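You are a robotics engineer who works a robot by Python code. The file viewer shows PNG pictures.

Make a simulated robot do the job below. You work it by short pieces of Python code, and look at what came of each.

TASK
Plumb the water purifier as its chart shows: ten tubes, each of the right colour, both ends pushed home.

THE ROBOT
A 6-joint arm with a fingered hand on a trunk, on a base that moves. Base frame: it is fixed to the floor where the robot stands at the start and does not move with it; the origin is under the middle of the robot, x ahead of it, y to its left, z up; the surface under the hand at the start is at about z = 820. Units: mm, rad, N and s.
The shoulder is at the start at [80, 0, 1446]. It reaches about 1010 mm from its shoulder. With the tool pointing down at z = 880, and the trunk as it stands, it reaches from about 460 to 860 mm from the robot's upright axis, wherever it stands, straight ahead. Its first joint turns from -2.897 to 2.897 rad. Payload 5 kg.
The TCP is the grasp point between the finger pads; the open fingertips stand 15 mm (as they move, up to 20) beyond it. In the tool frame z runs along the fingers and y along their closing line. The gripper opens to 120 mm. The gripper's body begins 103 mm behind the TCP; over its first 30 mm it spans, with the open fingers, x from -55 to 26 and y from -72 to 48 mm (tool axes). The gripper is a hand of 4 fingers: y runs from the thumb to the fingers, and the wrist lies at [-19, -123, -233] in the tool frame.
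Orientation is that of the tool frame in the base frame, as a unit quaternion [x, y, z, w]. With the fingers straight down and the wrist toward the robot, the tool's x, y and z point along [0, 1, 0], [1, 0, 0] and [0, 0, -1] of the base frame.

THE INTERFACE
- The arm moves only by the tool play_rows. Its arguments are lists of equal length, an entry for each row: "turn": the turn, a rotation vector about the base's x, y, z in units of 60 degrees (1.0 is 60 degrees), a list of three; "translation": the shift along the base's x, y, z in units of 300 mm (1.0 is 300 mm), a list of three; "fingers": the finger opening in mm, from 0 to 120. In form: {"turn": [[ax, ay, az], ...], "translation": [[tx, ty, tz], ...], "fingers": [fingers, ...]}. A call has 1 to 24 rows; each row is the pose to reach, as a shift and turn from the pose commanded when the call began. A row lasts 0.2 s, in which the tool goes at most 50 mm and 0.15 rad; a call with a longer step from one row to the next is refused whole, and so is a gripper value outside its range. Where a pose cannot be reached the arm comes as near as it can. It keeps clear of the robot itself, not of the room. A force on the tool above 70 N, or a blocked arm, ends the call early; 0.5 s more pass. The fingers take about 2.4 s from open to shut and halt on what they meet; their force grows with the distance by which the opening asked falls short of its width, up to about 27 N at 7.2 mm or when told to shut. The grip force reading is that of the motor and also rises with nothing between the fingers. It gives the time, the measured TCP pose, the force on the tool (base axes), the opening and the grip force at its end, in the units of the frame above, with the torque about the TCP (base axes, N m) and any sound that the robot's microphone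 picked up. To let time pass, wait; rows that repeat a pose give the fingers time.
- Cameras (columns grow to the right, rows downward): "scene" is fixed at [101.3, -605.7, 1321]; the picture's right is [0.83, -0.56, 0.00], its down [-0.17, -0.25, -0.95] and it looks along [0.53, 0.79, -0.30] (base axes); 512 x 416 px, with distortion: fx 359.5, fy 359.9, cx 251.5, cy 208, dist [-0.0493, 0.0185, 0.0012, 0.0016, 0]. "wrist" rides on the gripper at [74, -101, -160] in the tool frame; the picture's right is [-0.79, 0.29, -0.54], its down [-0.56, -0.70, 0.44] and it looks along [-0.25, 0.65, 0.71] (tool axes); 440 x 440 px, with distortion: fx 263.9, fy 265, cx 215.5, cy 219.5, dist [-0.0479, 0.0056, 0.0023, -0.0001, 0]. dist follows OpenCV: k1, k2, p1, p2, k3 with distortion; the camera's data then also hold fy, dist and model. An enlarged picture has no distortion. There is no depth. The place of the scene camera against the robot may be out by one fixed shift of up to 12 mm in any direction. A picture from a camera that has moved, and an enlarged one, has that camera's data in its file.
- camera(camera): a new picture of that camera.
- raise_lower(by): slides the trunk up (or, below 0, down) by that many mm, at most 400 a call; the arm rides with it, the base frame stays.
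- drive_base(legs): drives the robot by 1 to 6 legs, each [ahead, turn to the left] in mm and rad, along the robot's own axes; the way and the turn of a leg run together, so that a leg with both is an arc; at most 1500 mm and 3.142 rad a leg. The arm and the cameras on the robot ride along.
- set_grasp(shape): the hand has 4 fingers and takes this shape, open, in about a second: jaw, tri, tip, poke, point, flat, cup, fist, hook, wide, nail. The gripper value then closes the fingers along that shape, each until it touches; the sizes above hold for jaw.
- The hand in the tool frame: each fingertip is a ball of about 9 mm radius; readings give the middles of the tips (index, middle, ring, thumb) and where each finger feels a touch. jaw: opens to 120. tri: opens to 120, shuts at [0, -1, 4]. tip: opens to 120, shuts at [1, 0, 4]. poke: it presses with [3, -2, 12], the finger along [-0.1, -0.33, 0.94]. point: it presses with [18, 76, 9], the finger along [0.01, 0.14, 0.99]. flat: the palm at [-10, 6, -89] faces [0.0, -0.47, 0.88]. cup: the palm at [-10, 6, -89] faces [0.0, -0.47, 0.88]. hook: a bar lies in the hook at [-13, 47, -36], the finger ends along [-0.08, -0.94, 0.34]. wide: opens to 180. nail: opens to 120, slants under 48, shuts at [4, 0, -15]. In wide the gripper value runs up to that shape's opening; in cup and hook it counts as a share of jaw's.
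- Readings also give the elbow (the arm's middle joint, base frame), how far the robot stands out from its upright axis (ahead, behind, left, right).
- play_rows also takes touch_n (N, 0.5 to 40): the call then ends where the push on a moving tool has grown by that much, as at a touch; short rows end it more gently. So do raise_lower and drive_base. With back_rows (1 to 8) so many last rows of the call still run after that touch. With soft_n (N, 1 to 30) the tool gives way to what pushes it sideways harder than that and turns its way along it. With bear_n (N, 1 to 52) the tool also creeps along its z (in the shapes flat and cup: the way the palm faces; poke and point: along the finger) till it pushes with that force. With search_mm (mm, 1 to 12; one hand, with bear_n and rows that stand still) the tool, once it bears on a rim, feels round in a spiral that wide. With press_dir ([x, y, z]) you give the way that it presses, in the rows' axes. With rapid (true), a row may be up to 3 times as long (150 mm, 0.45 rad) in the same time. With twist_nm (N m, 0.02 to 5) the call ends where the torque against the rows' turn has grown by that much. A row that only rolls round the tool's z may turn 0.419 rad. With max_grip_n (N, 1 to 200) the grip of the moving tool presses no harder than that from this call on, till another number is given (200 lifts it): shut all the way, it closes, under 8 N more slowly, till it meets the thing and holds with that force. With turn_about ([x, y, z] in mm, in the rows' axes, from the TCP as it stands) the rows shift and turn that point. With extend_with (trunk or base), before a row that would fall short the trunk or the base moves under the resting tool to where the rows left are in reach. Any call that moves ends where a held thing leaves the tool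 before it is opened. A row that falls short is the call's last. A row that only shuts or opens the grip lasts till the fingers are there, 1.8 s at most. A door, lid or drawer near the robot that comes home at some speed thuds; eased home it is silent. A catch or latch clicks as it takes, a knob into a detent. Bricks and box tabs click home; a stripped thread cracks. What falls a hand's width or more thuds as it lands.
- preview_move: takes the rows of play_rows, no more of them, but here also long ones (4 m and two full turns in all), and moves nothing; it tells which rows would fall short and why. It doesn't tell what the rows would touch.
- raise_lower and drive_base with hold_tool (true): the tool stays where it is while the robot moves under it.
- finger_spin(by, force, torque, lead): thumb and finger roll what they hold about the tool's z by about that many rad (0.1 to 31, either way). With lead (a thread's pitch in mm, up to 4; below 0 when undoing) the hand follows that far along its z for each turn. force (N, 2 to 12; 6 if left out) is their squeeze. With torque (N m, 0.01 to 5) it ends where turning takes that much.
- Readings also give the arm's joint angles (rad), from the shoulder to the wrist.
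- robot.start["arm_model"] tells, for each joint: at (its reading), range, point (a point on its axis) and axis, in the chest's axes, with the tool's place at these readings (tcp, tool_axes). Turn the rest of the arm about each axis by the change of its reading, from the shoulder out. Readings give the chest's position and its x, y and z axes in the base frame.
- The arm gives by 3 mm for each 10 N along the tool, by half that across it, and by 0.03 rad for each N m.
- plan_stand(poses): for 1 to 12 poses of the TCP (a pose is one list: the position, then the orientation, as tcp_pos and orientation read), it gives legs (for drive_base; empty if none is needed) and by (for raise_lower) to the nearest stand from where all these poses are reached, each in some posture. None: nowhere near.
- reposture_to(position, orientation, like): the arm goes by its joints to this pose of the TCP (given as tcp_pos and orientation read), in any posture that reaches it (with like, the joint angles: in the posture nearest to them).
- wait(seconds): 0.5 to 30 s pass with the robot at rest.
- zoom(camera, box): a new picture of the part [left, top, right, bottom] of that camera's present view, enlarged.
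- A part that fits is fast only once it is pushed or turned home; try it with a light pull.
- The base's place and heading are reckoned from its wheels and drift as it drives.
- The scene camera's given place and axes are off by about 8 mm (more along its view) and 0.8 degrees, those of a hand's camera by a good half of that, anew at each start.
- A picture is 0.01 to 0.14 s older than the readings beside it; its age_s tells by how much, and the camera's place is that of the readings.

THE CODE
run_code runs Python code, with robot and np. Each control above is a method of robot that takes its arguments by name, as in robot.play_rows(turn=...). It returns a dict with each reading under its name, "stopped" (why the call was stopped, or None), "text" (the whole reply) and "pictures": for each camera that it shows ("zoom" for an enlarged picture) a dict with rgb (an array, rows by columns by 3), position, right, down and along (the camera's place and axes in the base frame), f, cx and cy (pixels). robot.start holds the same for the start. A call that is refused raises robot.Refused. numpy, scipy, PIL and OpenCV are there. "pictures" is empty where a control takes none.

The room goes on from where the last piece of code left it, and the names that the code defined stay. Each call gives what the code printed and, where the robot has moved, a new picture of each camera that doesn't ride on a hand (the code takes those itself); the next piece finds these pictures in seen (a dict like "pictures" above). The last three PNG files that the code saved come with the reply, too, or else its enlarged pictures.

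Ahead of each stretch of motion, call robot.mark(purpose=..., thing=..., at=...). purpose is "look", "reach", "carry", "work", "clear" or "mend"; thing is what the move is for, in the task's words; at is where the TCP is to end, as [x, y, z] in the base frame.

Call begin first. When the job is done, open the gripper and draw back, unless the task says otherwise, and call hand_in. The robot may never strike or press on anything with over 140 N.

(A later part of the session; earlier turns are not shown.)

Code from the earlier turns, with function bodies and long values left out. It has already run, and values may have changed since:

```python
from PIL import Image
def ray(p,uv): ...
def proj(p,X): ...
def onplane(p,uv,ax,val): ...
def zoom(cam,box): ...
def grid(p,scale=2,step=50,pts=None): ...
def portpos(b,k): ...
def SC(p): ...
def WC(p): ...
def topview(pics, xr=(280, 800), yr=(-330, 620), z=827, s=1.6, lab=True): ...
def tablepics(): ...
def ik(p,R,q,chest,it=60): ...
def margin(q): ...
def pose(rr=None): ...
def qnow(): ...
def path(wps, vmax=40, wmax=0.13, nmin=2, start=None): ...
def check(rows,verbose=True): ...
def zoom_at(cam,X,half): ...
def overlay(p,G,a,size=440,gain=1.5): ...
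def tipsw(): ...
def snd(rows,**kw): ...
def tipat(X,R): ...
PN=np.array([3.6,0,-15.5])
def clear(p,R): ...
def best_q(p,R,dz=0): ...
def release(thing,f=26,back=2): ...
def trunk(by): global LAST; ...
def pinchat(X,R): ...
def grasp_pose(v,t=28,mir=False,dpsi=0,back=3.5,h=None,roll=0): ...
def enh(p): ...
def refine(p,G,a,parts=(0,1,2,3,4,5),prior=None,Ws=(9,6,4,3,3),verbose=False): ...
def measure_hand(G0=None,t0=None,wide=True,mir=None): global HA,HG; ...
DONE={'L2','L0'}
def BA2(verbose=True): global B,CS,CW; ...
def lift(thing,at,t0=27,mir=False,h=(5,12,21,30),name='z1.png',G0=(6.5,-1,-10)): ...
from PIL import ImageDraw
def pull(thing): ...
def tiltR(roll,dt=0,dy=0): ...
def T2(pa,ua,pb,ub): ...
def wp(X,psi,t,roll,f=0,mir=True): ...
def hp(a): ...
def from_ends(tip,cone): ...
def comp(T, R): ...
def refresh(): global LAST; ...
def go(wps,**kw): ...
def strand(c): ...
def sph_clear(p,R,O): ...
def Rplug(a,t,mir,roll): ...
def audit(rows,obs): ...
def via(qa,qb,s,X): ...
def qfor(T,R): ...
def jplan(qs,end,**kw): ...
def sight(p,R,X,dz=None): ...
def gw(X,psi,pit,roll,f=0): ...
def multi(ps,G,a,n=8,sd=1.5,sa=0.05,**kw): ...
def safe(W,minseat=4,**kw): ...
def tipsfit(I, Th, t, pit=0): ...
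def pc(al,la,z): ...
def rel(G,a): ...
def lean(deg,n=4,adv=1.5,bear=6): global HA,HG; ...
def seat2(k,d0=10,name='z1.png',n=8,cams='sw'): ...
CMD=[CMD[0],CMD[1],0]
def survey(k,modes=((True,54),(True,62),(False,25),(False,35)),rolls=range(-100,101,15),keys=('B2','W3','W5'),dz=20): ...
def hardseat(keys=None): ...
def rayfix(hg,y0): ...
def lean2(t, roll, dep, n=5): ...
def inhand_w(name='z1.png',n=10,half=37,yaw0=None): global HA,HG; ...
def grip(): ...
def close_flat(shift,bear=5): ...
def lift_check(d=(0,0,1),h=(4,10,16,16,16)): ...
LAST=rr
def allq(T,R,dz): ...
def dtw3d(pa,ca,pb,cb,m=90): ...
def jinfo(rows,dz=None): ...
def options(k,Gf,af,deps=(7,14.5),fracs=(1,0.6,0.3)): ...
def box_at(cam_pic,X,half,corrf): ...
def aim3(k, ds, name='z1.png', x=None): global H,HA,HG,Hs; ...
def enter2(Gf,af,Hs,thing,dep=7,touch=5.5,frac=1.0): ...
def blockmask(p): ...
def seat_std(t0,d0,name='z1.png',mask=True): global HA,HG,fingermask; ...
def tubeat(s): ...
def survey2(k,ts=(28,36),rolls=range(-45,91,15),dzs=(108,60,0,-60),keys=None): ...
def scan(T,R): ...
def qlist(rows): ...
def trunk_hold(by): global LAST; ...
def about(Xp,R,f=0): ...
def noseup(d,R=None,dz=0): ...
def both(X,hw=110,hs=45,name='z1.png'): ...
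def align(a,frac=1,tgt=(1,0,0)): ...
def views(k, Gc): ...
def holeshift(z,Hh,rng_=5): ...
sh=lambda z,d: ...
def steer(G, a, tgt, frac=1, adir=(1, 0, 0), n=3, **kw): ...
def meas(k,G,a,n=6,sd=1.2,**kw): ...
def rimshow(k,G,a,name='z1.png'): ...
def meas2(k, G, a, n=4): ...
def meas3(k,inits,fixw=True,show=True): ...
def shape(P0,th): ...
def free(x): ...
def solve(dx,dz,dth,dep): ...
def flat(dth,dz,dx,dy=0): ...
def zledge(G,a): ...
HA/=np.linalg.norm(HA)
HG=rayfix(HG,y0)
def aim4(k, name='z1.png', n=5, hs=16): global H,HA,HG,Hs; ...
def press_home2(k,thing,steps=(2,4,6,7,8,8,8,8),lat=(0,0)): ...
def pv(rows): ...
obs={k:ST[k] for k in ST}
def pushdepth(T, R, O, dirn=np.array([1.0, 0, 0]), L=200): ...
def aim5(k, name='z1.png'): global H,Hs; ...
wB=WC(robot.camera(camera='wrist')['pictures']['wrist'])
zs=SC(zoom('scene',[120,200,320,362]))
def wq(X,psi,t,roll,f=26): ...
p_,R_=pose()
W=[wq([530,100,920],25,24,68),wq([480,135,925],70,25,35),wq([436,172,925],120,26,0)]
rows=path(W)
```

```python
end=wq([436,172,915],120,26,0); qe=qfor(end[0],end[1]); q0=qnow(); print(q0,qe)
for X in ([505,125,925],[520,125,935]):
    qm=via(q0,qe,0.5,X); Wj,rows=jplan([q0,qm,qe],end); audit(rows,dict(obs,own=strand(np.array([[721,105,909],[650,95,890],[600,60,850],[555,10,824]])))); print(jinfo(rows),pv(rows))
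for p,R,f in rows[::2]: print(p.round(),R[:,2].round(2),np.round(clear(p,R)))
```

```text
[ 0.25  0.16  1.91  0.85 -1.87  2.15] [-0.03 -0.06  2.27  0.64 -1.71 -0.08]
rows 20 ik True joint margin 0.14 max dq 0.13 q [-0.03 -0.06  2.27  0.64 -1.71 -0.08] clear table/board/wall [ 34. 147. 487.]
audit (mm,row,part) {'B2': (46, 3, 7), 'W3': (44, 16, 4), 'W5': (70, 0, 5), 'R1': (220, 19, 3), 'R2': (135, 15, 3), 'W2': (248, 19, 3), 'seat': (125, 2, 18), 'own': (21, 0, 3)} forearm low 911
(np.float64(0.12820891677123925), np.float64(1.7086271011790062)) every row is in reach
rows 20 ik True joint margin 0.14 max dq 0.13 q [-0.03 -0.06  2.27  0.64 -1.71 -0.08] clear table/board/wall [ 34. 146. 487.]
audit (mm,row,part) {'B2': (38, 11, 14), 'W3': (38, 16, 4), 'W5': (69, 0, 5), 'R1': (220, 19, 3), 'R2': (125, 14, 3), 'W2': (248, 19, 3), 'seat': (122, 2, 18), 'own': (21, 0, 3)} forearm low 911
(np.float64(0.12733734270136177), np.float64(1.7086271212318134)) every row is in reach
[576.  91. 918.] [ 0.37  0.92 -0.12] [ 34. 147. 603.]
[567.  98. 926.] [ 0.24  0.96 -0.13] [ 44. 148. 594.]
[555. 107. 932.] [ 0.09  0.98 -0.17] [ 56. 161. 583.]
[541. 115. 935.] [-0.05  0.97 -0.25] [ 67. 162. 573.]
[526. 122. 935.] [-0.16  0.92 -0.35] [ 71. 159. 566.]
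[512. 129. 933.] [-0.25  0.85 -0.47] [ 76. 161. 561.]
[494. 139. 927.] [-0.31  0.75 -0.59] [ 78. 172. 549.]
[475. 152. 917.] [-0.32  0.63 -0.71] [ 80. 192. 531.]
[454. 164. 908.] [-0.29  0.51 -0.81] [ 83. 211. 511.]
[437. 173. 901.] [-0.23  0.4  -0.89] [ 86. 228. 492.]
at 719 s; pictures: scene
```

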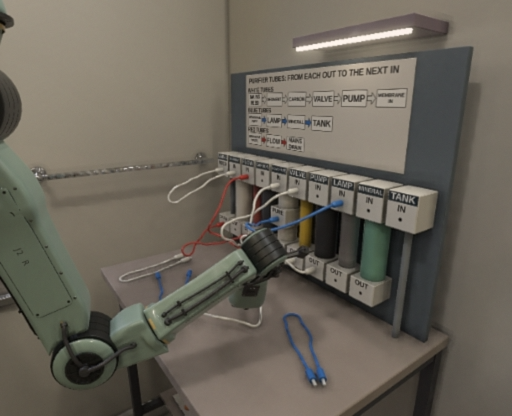

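```python
qm=via(q0,qe,0.5,[508,125,928]); Wj,rows=jplan([q0,qm,qe],end)
robot.mark(purpose='reach',thing='second plug of the VALVE OUT tube',at=[425,190,815])
rr=go(Wj,vmax=44,wmax=0.14)
wB=WC(robot.camera(camera='wrist')['pictures']['wrist']); grid(dict(rgb=enh(wB)),2).save('z1.png'); zs=SC(zoom('scene',[140,260,280,374])); grid(zs,2).save('z2.png')
```

```text
rows 20 ik True joint margin 0.14 max dq 0.13 q [-0.03 -0.06  2.27  0.64 -1.71 -0.08] clear table/board/wall [ 34. 147. 487.]
rows 20 ik True joint margin 0.14 max dq 0.13 q [-0.03 -0.06  2.27  0.64 -1.71 -0.08] clear table/board/wall [ 34. 147. 487.]
t 723.2 {'stopped': None, 'tcp_pos': [435.9, 175.3, 901.7], 'wrist_force': [0.1, -0.2, -1.0], 'ft_torque': [-0.01, -0.01, 0.02], 'finger_gap': 26.6, 'grasp_force': 0.0} tips [4.4, 21.5, -15.1] [2.8, -23.4, -17.1]
   joints allow a turn about the tool's z of: [0.873, -1.047]
settled by [ 0.05  1.22 -0.7 ]
pose off by [1.73 1.44 1.51] -> resync
at 723 s; pictures: scene, z1.png, z2.png
```

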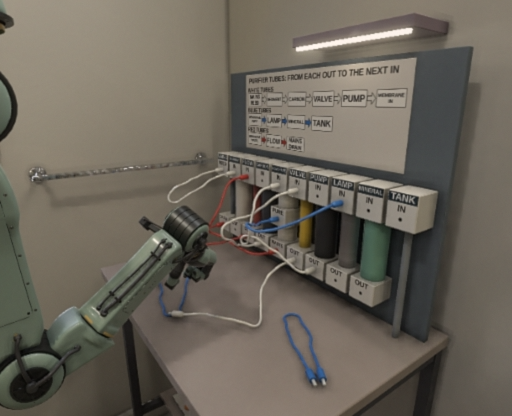

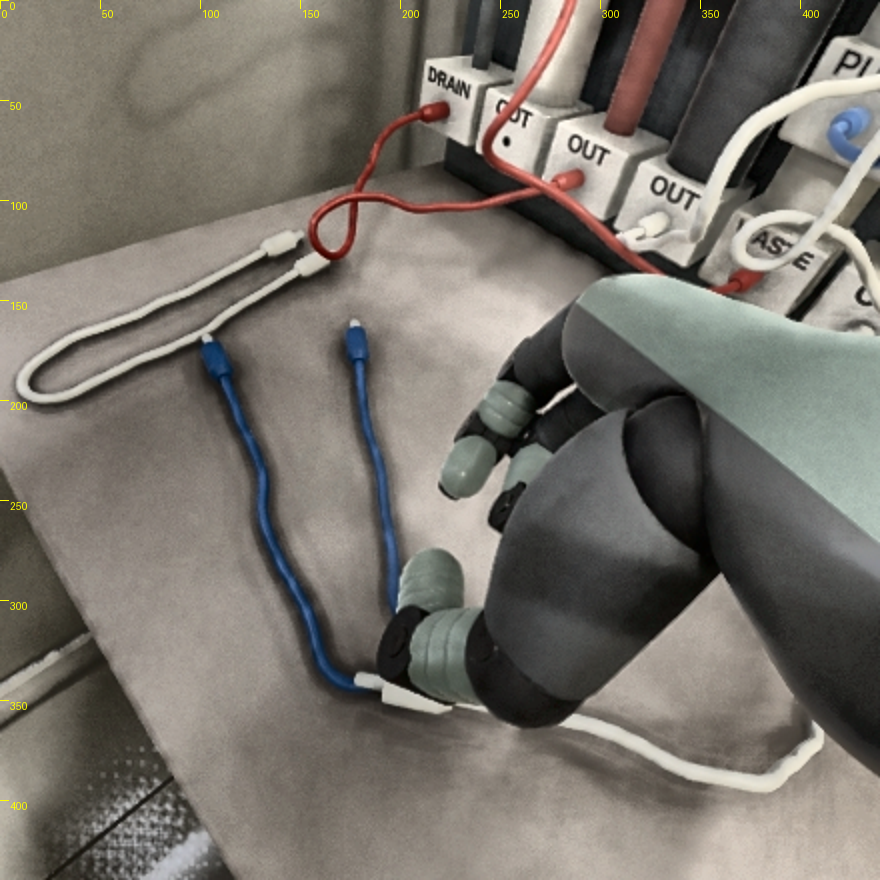

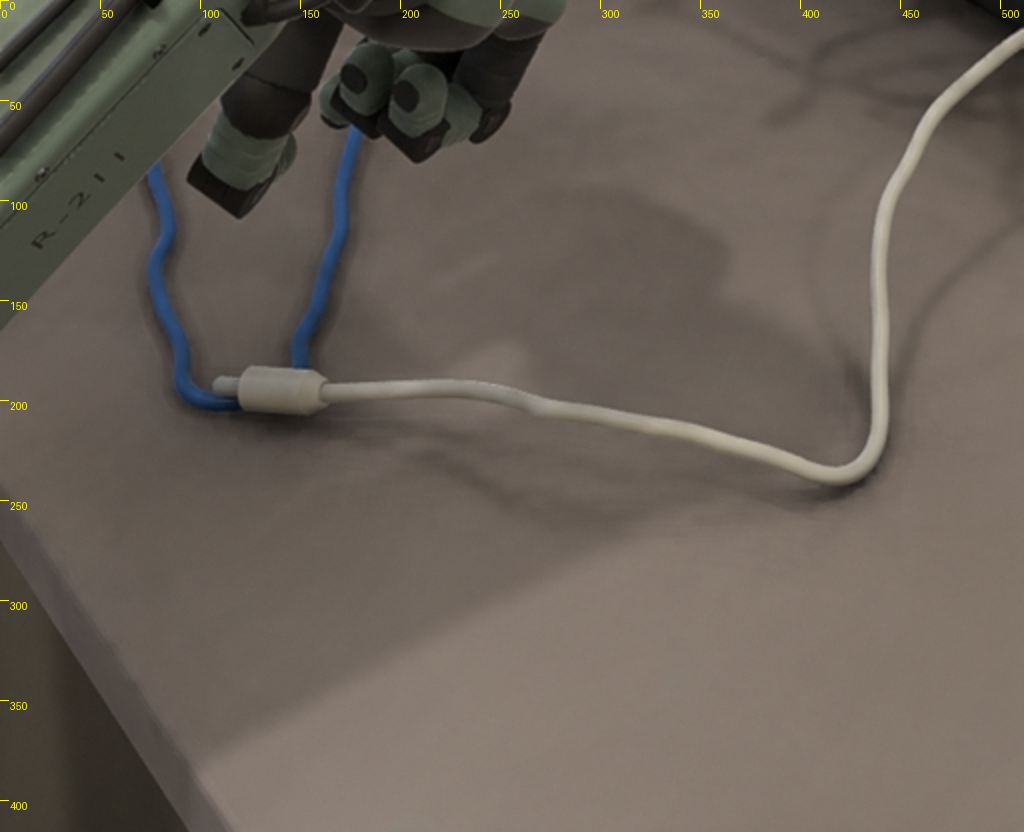

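```python
tip=T2(zs,(106,192),wB,(178,339)); print(tip); cone=onplane(zs,(163,196),2,829); print(cone)
G,a=from_ends(tip,cone); ps=[SC(zoom_at('scene',G,16)),WC(zoom_at('wrist',G,40))]; G,a=multi(ps,G,a,n=10,sd=2); print(G,hp(a))
topview([SC(zoom_at('scene',G,30))],xr=(370,470),yr=(100,230),z=824,s=6).save('z2.png')
```

```text
[398.1 172.1 828.1   0.4]
[427.67 143.77 829.  ]
    [137, 34] [416.17 147.91 831.4 ] [125.6  -8.3] tip z 827.1
    [137, 34] [416.17 147.91 831.4 ] [125.5  -8.3] tip z 827.1
    [136, 33] [416.17 147.9  831.4 ] [125.5  -8.3] tip z 827.1
[416.17 147.91 831.4 ] (125.55002741909554, -8.32044101993854)
at 723 s; pictures: z1.png, z2.png
```

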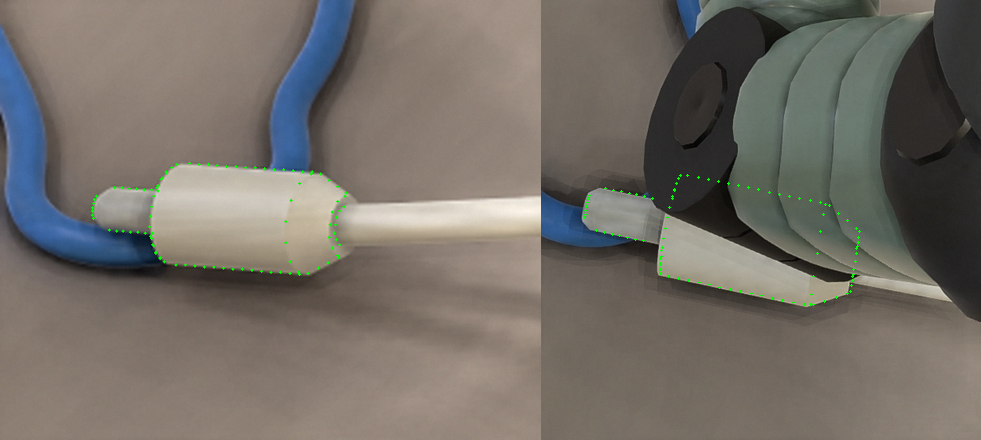

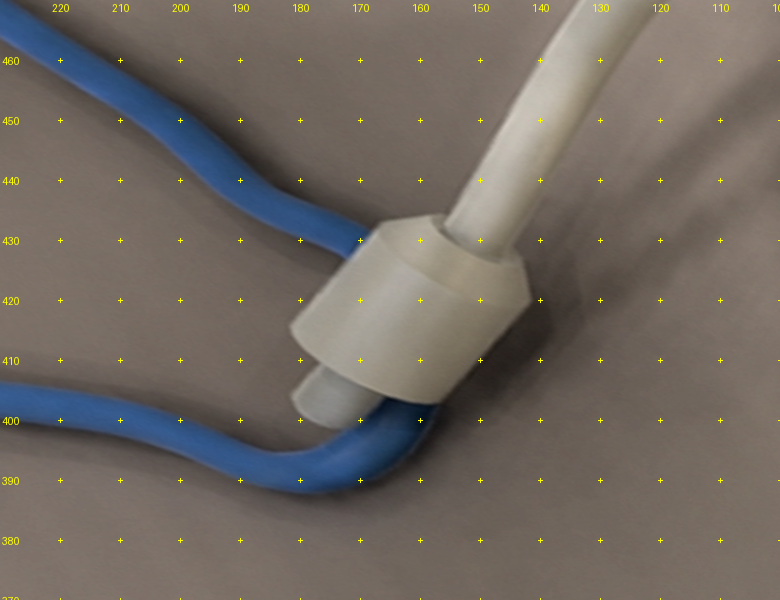

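```python
GW4,aW4=G,a
Rg=Rplug(a,30,False,0); Tg=pinchat(G-2.5*a+[0,0,0.3],Rg); print(Tg,np.round(clear(Tg,Rg),1),best_q(Tg,Rg,-110))
W=[(Tg+[0,0,34],Rg,26),(Tg,Rg,26)]; rows=path(W); print(pv(rows))
survey2('U6',ts=(30,),rolls=range(-30,46,15),dzs=(100,60,20,-20))
```

```text
[416.22 147.83 816.33] [  4.  247.3 506.2] ([0.03, -0.17, 2.15, 0.64, -1.59, -0.38], 0.42)
every row is in reach
U6 30 -30 [259.   9. 349.] seat 1(6) W3 1(6) [(100, 0.43, 0.38), (60, 0.4, 0.34), (20, 0.37, 0.31), (-20, 0.34, 0.29)]
U6 30 -15 [270.   9. 380.] seat 11(6) W3 12(6) [(100, 0.42, 0.35), (60, 0.36, 0.3), (20, 0.31, 0.25), (-20, 0.26, 0.2)]
U6 30 0 [278.   9. 421.] seat 15(5) [(100, 0.38, 0.32), (60, 0.31, 0.24), (20, 0.24, 0.17), (-20, 0.17, 0.1)]
U6 30 15 [269.   9. 471.] seat 4(3) B2 4(3) [(100, 0.35, 0.28), (60, 0.26, 0.19), (20, 0.18, 0.1), (-20, 0.1, 0.02)]
U6 30 30 [261.  10. 526.] seat -4(3) B2 -7(3) [(100, 0.34, 0.27), (60, 0.24, 0.17), (20, 0.15, 0.07), (-20, 0.06, -0.03)]
U6 30 45 [254.  10. 563.] seat 1(26) B2 -11(26) [(100, 0.35, 0.28), (60, 0.25, 0.18), (20, 0.15, 0.07), (-20, 0.06, -0.03)]
at 723 s; pictures: scene
```

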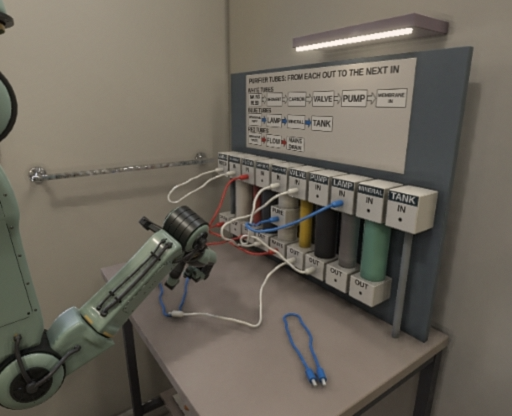

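```python
Tc,Rc=comp(Tg,Rg)
W=[(Tc+[2,4,45],Rc,26),(Tc+[0,0,17],Rc,26)]; rows=safe(W,vmax=26); rr=go(W,vmax=26)
p_,R_=pose(); zw=WC(zoom_at('wrist',G,40)); zs=SC(zoom_at('scene',G,16))
G2,a2,ng,n=refine(zw,G,a,prior=lambda G_,a_:[(G_[2]-831.4)/0.3]); print(ng,n,G2,hp(a2),G2-G); rel(G2,a2)
Image.fromarray(np.hstack([np.array(overlay(zs,G,a)),np.array(overlay(zw,G2,a2))])).save('z1.png')
```

```text
rows 6 ik True joint margin 0.29 max dq 0.08 q [ 0.03 -0.15  2.18  0.64 -1.63 -0.35] clear table/board/wall [ 21. 234. 490.]
seated plugs 195.0 board 233.7
rows 6 ik True joint margin 0.29 max dq 0.08 q [ 0.03 -0.15  2.18  0.64 -1.63 -0.35] clear table/board/wall [ 21. 234. 490.]
t 724.9 {'stopped': None, 'tcp_pos': [413.9, 148.2, 833.2], 'wrist_force': [-1.1, 0.3, 0.0], 'ft_torque': [0.02, 0.0, -0.03], 'finger_gap': 26.6, 'grasp_force': 0.1} tips [4.4, 21.5, -15.1] [2.8, -23.4, -17.1]
   joints allow a turn about the tool's z of: [1.222, -0.873]
settled by [1.36 0.9  0.23]
126 126 [415.76 148.44 832.49] (125.12851081098219, -8.551838943886398) [-0.4   0.53  1.09]
tips along/side/up [[-2.9, -21.4, 16.4], [-5.7, 23.5, 17.1]]
at 725 s; pictures: scene, z1.png
```

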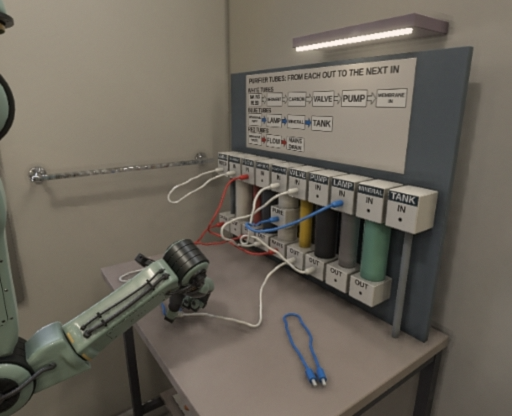

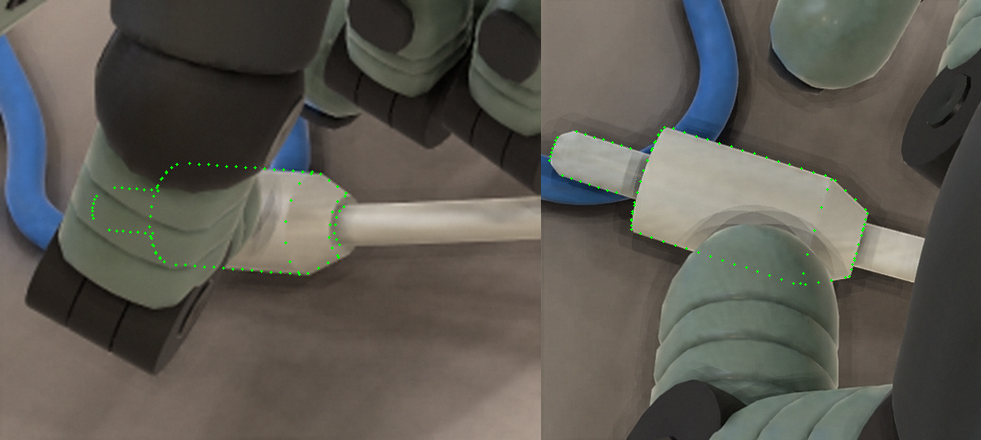

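```python
G,a=G2,a2; Tg=pinchat(G-2.2*a+[0,0,-0.2],Rg); Tc,Rc=comp(Tg,Rg); print(Tc-CMD[0])
rr=go([(Tc,Rc,26)],vmax=10); rel(G,a); print(tipsw()[:,2])
rr=snd([(CMD[0],CMD[1],0)]*2,max_grip_n=5)
if rr['finger_gap']>6.5:
    rr=snd([(CMD[0],CMD[1],0)]*2,max_grip_n=200)
    lift('second white plug to PUMP IN',portpos(B,'U6')-[18,0,0],t0=30,G0=(6,-2,-14)); refresh(); zw,Gf,af=measure_hand(); grip()
zs=SC(zoom_at('scene',G+[0,0,20],40)); grid(zs,2).save('z2.png')
```

```text
[  0.37  -0.5  -16.55]
rows 4 ik True joint margin 0.39 max dq 0.01 q [ 0.03 -0.16  2.14  0.64 -1.59 -0.37] clear table/board/wall [  5. 247. 506.]
t 726.1 {'stopped': None, 'tcp_pos': [416.2, 146.5, 815.7], 'wrist_force': [-0.7, -0.5, -1.1], 'ft_torque': [0.01, 0.02, 0.05], 'finger_gap': 26.6, 'grasp_force': 0.1} tips [4.4, 21.5, -15.1] [2.8, -23.4, -17.1]
   joints allow a turn about the tool's z of: [1.396, -1.047]
settled by [-0.53 -0.2  -1.08]
pose off by [-0.92 -1.03 -2.16] -> resync
tips along/side/up [[-2.5, -20.3, -2.8], [-5.5, 24.5, -1.6]]
[830.13 831.73]
t 727.8 {'stopped': None, 'tcp_pos': [416.2, 146.5, 816.0], 'wrist_force': [0.5, -1.0, 0.4], 'ft_torque': [0.01, 0.0, 0.0], 'finger_gap': 9.0, 'grasp_force': 5.0} tips [5.2, 10.9, -15.1] [3.5, -17.2, -16.9]
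   mean force: [-0.19, 0.04, -0.08] | touch: [[5.4, 5.5, -13.1], -, -, [1.8, -10.6, -15.7]] | joints allow a turn about the tool's z of: [1.396, -1.047]
t 728.7 {'stopped': None, 'tcp_pos': [416.1, 146.4, 815.9], 'wrist_force': [0.3, 0.1, 0.2], 'ft_torque': [-0.04, 0.01, -0.04], 'finger_gap': 6.9, 'grasp_force': 26.7} tips [6.0, 10.1, -14.6] [2.1, -16.1, -17.2]
   mean force: [-0.16, 0.18, 0.23] | touch: [[5.1, 5.1, -14.2], -, -, [3.5, -10.3, -13.7]] | joints allow a turn about the tool's z of: [1.396, -1.047]
t 729.9 {'stopped': None, 'tcp_pos': [415.9, 146.4, 846.3], 'wrist_force': [-0.5, -0.8, -0.7], 'ft_torque': [-0.01, 0.01, 0.01], 'finger_gap': 6.9, 'grasp_force': 27.1} tips [6.0, 10.1, -14.6] [2.1, -16.1, -17.2]
   touch: [[4.9, 5.4, -13.7], -, -, [3.0, -9.9, -14.1]] | joints allow a turn about the tool's z of: [1.222, -0.873]
in hand G [  4.23  -1.49 -11.34] t/yaw 23.7/-3.6 inliers 124/133 others [(64, '12.8/-10.1', -9.3)] | tip [397.27 168.98 856.55] axis [-0.63  0.77 -0.04]
in hand G [  4.27  -1.46 -11.3 ] t/yaw 22.0/-4.7 inliers 124/132 others [] | tip [396.82 168.69 857.44] axis [-0.65  0.76 -0.01]
in hand [  4.3  -1.5 -11.3] t 22.0 yaw -4.7 back 2.3 off 3.6
at 730 s; pictures: scene, z1.png, z2.png
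```

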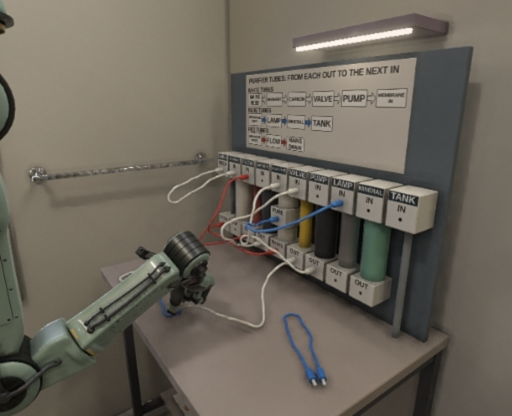

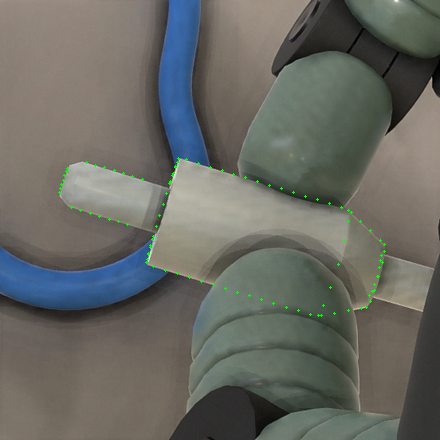

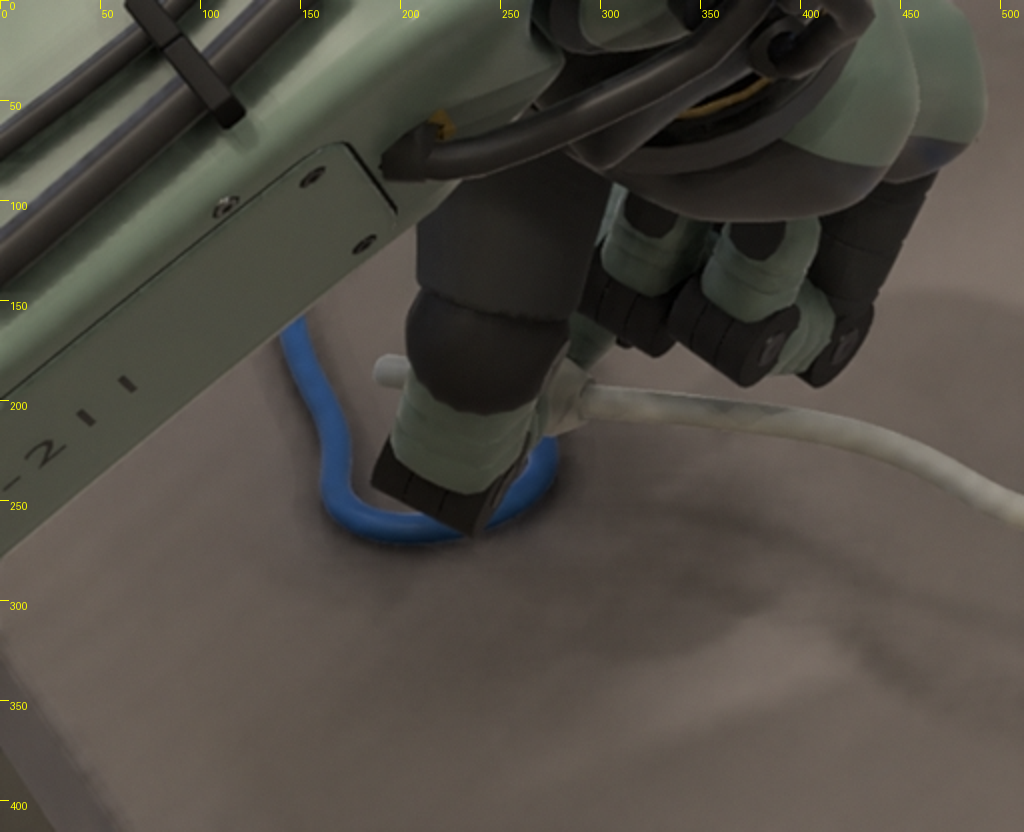

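```python
H=portpos(B,'U6')
def plan_at(dz_by,W,**kw):
    # test a path as if the trunk had been moved by dz_by
    sh_=np.array([0,0,dz_by]); rows=path([(w[0]-sh_,w[1],w[2]) for w in W],**kw); q=qnow(); ch=np.array(LAST['chest position']); m=9; okk=True
    for p,R,f in rows: q,ok=ik(p,R,q,ch); m=min(m,margin(q)); okk&=ok
    print('rows',len(rows),'ik',okk,'margin %.2f'%m,jinfo(rows),pv(rows))
    out={}
    for i,(p,R,f) in enumerate(rows):
        for n,O in obs.items():
            d=sph_clear(p+sh_,R,O)
            if d[0]<out.get(n,(30,))[0]: out[n]=(round(d[0]),d[1],i)
    print(out,'tube span',max(np.linalg.norm(p+sh_+R@(HG-14*HA)-np.array([721,105,909])) for p,R,f in rows))
Ri=tiltR(-8)
W=[gw([465,125,1100],88,6,0),gw([535,85,1135],48,10,-4),gw([625,45,1138],14,10,-8),(tipat(H-[30,0,-4],Ri),Ri,0),(tipat(H-[11,0,0],Ri),Ri,0)]
plan_at(205,W)
zc=SC(zoom_at('scene',H,43)); dS,s1=holeshift(zc,H); print(dS,s1, sight(W[-1][0],Ri,H-[13,0,0],dz=95))
```

```text
rows 21 ik True margin 0.17 (np.float64(0.2042410370311687), np.float64(1.3502280227854921)) every row is in reach
{'B2': (25, 2, 20), 'W3': (20, 5, 20), 'seat': (20, 5, 20)} tube span 333.93644158688943
[ 0.04 -0.02  0.06] 1.1608202457427979 -5(2)
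at 730 s; pictures: scene, 2136_zoom.png
```

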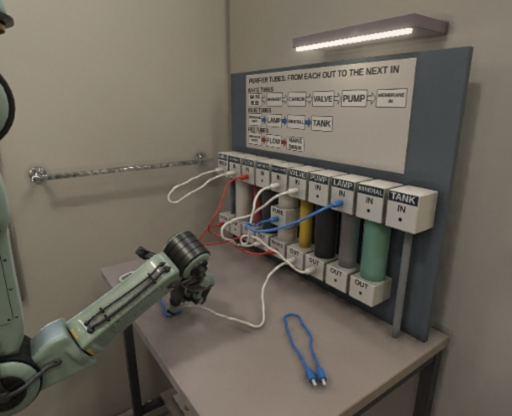

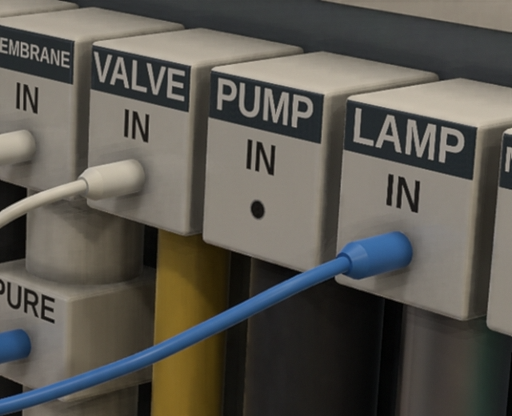

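```python
trunk(205)
assert LAST['finger_gap']>1.0
W[-1]=(tipat(H-[14,0,1],Ri),Ri,0)
rr=go(W)
def remeasure():
    refresh(); return measure_hand()
zw,Gf,af=remeasure(); Gf,af=aim4('U6')
```

```text
t 732.9 {'stopped': None, 'tcp_pos': [416.8, 146.3, 1051.6], 'wrist_force': [0.1, 0.4, 0.0], 'ft_torque': [0.04, 0.03, 0.05], 'finger_gap': 6.9, 'grasp_force': 26.8} tips [6.0, 10.1, -14.6] [3.0, -16.2, -16.8]
   touch: [[4.5, 5.3, -13.7], -, -, [3.4, -10.5, -13.7]]
rows 21 ik True joint margin 0.16 max dq 0.20 q [-0.33  0.51  1.42 -0.9  -1.8   1.82] clear table/board/wall [242.  32. 389.]
t 737.5 {'stopped': None, 'tcp_pos': [707.2, 23.8, 1098.6], 'wrist_force': [-1.6, 0.5, -1.4], 'ft_torque': [0.04, -0.02, -0.04], 'finger_gap': 6.5, 'grasp_force': 26.9} tips [6.0, 10.1, -14.6] [5.2, -16.1, -17.5]
   touch: [[6.4, 4.4, -13.3], -, -, [3.5, -10.8, -13.8]] | joints allow a turn about the tool's z of: [0.524, -3.84]
settled by [ 1.13  2.03 -1.12]
in hand G [ 5.3  -1.19 -9.95] t/yaw 17.8/0.6 inliers 117/133 others [(74, '8.3/-5.6', -6.2)] | tip [ 739.31   25.81 1111.22] axis [ 0.99 -0.09  0.09]
    [31, 113] tip-hole [-13.4   -1.28   2.33] axis deg [-4.78  5.71]
    [31, 113] tip-hole [-13.4   -1.27   2.34] axis deg [-4.79  5.73]
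    [29, 113] tip-hole [-13.4   -1.32   2.28] axis deg [-4.8  5.7]
in hand [  5.5  -1.5 -10.4] t 17.3 yaw 0.4 back 3.3 off 4.3
touch y -3.2
at 737 s; pictures: scene, z1.png
```

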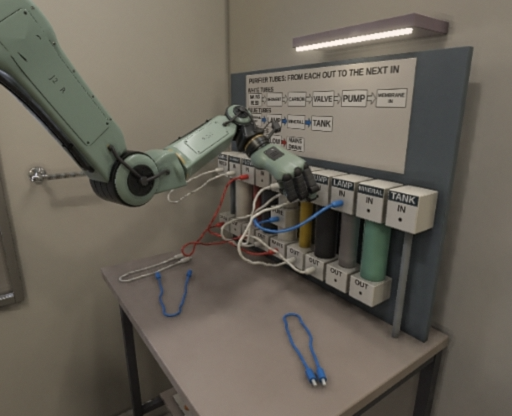

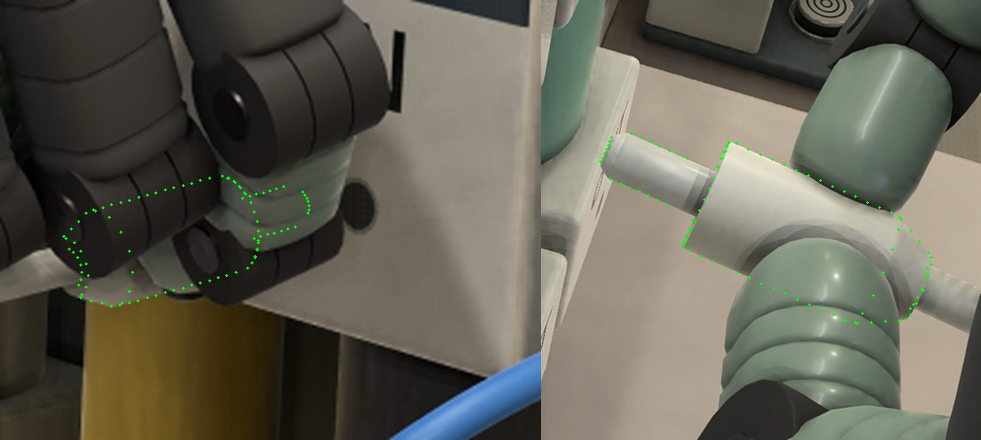

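```python
def holeview(k,Gf,af,name='z1.png',half=30):
    Hh=portpos(B,k); z=WC(zoom_at('wrist',Hh-[8,0,0],half)); th=np.linspace(0,2*np.pi,20); ring=Hh+np.c_[0*th,4.4*np.cos(th),4.4*np.sin(th)]
    im=overlay(dict(z,rgb=enh(z)),Gf,af,gain=1.0).resize((880,880),Image.BICUBIC); d=ImageDraw.Draw(im)
    for u,v in proj(z,ring)*2+0.5: d.ellipse([u-1,v-1,u+1,v+1],fill=(255,0,0))
    im.save(name); print('camera',z['position'])
def seatedfix(keys):
    for k in keys:
        Hk=portpos(B,k); z=zoom_at('wrist',Hk-[16,0,0],45)
        if z is None: continue
        z=WC(z); G_,a_,ng,n=refine(z,Hk-[15.7,0,0],np.array([1.,0,0]),parts=(0,1,3,5),prior=lambda G,a:np.r_[a[1:]/0.03]); o=np.array(z['position']); r=(G_-o)/np.linalg.norm(G_-o); e=G_-(Hk-[15.7,0,0]); print(k,ng,n,'across',e-(e@r)*r)
zw,Gf,af=remeasure(); grip(); Hs=H.copy(); print(Gf+30*af-H); holeview('U6',Gf,af); seatedfix(['U7','U5']); options('U6',Gf,af)
```

```text
in hand G [ 5.31 -1.18 -9.94] t/yaw 17.4/0.4 inliers 112/133 others [(70, '7.5/-6.0', -6.5)] | tip [ 739.31   25.95 1111.41] axis [ 0.99 -0.08  0.1 ]
in hand [ 5.3 -1.2 -9.9] t 17.4 yaw 0.4 back 3.3 off 4.8
[-13.43  -1.64   1.85]
camera [ 725.23  148.88 1255.59]
U7 52 86 across [ 0.8   0.33 -0.38]
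U5 47 126 across [0.75 0.03 0.05]
1 7 [280.5  15.8 395.4] [(0, 15.6), (5, 15.8), (2, 16.8)] seat 16(5) ([-0.31, 0.57, 1.34, -0.86, -1.78, 1.7], 0.23)
1 14.5 [280.5   8.3 395.4] [(0, 8.1), (5, 8.3), (2, 9.4)] seat 15(5) ([-0.3, 0.59, 1.31, -0.86, -1.77, 1.71], 0.24)
0.6 7 [279.1  14.4 391.4] [(5, 14.4), (1, 16.5), (0, 16.6)] seat 14(5) ([-0.31, 0.56, 1.34, -0.87, -1.78, 1.76], 0.23)
0.6 14.5 [279.1   6.9 391.4] [(5, 6.9), (1, 9.0), (0, 9.1)] seat 14(5) ([-0.31, 0.58, 1.31, -0.87, -1.76, 1.77], 0.24)
0.3 7 [278.1  13.4 388.3] [(5, 13.4), (1, 15.9), (0, 17.3)] seat 13(5) ([-0.32, 0.56, 1.33, -0.88, -1.77, 1.81], 0.23)
0.3 14.5 [278.1   5.9 388.3] [(5, 5.9), (1, 8.4), (0, 9.8)] seat 13(5) ([-0.32, 0.58, 1.3, -0.88, -1.76, 1.82], 0.25)
at 737 s; pictures: z1.png
```

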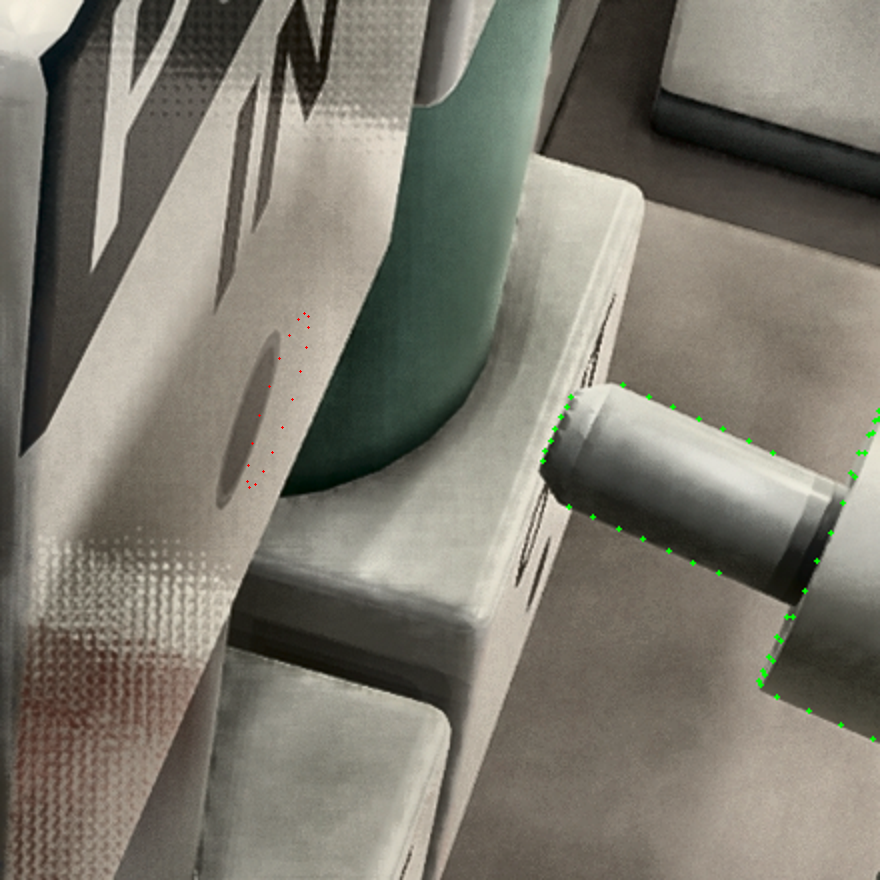

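```python
def holeclick(k,u,v,half=30):
    Hh=portpos(B,k); z=WC(zoom_at('wrist',Hh-[8,0,0],half)); o,r=ray(z,((u-0.5)/2,(v-0.5)/2)); X=o+((Hh-o)@r)*r; print('hole shift',X-Hh); return X
Hs=holeclick('U6',249,420)
rr=enter2(Gf,af,Hs,'white plug into PUMP IN',dep=7,touch=5.5,frac=0.9)
zw,Gf,af=measure_hand(); grip(); print('tip-hole',Gf+30*af-Hs)
overlay(dict(zw,rgb=enh(zw)),Gf,af,gain=1.0).resize((660,660)).save('z1.png')
```

```text
hole shift [ 1.04  1.12 -0.72]
clearance at entry [278.7  14.  395. ] home [278.7   6.5 395. ] seated 15(5)
t 739.4 {'stopped': None, 'tcp_pos': [727.5, 23.4, 1098.6], 'wrist_force': [-3.3, -1.2, 0.1], 'ft_torque': [0.05, -0.05, -0.05], 'finger_gap': 5.4, 'grasp_force': 26.5} tips [6.0, 10.1, -14.6] [3.7, -15.8, -17.2]
   touch: [[5.0, 4.7, -12.1], -, -, [3.3, -7.6, -13.4]] | joints allow a turn about the tool's z of: [0.524, -4.014]
depth by hand 5.4 tip-hole [ 5.4  -1.59 -0.19]
in hand G [ 4.37 -0.45 -8.98] t/yaw 18.7/1.0 inliers 92/131 others [(69, '31.8/8.9', -11.6), (63, '8.7/-5.3', -6.1)] | tip [ 758.57   25.81 1106.92] axis [ 1.   -0.02 -0.01]
in hand [ 4.4 -0.4 -9. ] t 18.7 yaw 1.0 back 2.8 off 5.9
tip-hole [ 4.78 -2.9  -1.93]
at 740 s; pictures: scene, z1.png
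```

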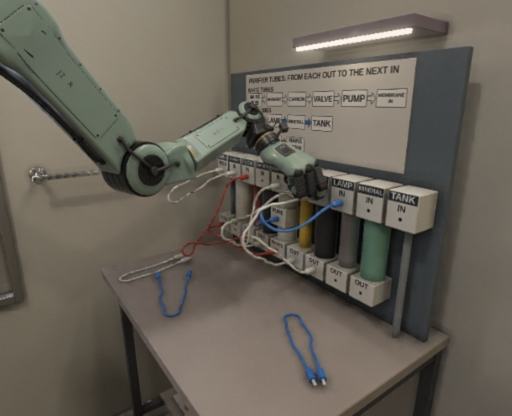

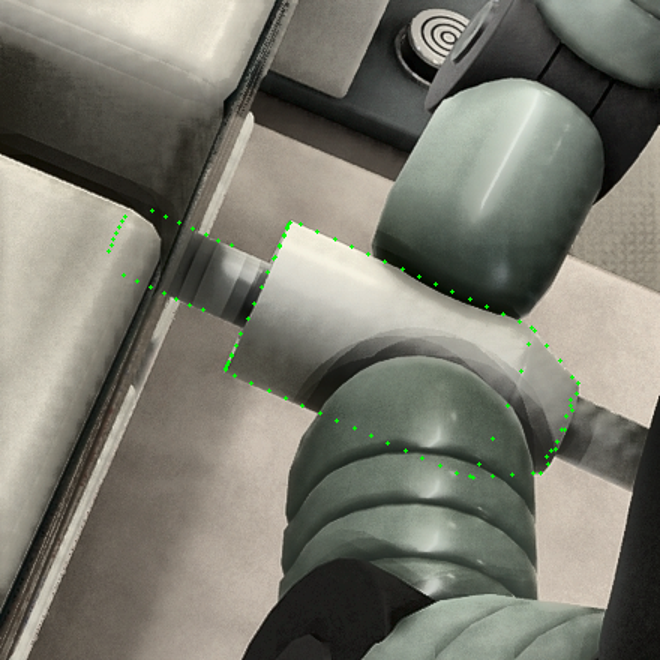

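```python
print(press_home2('U6','white plug in PUMP IN',steps=(2,4,6,8,9,9,9,9),lat=(-0.3,0)))
```

```text
t 741.8 {'stopped': None, 'tcp_pos': [736.3, 23.7, 1097.7], 'wrist_force': [-11.5, 0.1, -0.9], 'ft_torque': [0.0, -0.16, -0.01], 'finger_gap': 5.4, 'grasp_force': 27.1} tips [5.4, 9.8, -15.3] [3.7, -14.9, -17.7]
   mean force: [-10.19, -0.64, 0.62] | touch: [[3.8, 5.3, -12.4], -, -, [3.3, -8.7, -13.5]] | joints allow a turn about the tool's z of: [1.222, -4.538] | heard: snap
depth 13.9
pull 3.7 N, hand moved 0.1
True
at 742 s; pictures: scene, z1.png
```

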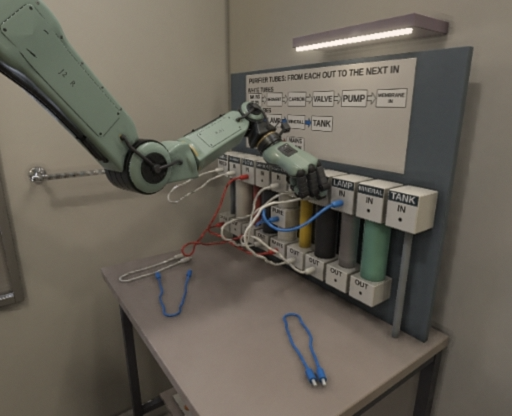

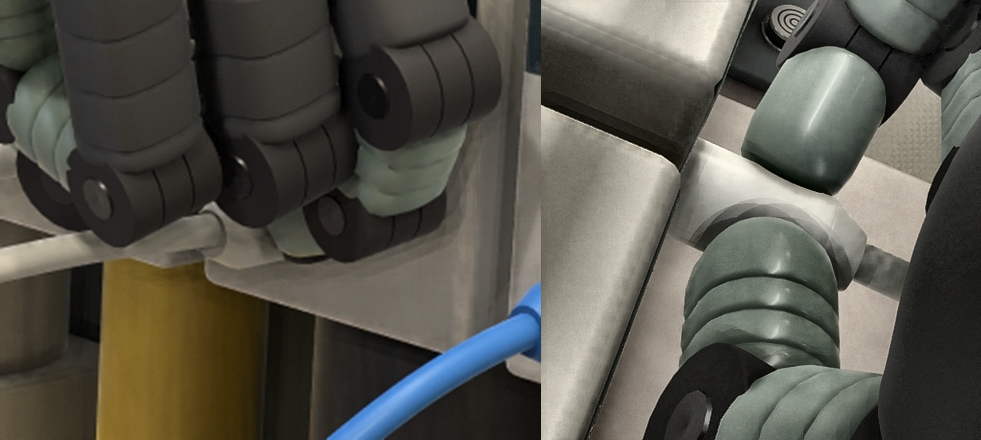

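```python
obs['seat']=hardseat()
TP=tablepics(); topview(TP).save('z1.png')
zsC=SC(zoom('scene',[205,170,345,284])); grid(zsC,2).save('z2.png')
wC=WC(robot.camera(camera='wrist')['pictures']['wrist']); grid(dict(rgb=enh(wC)),2).save('z3.png')
```

```text
at 742 s; pictures: z1.png, z2.png, z3.png
```

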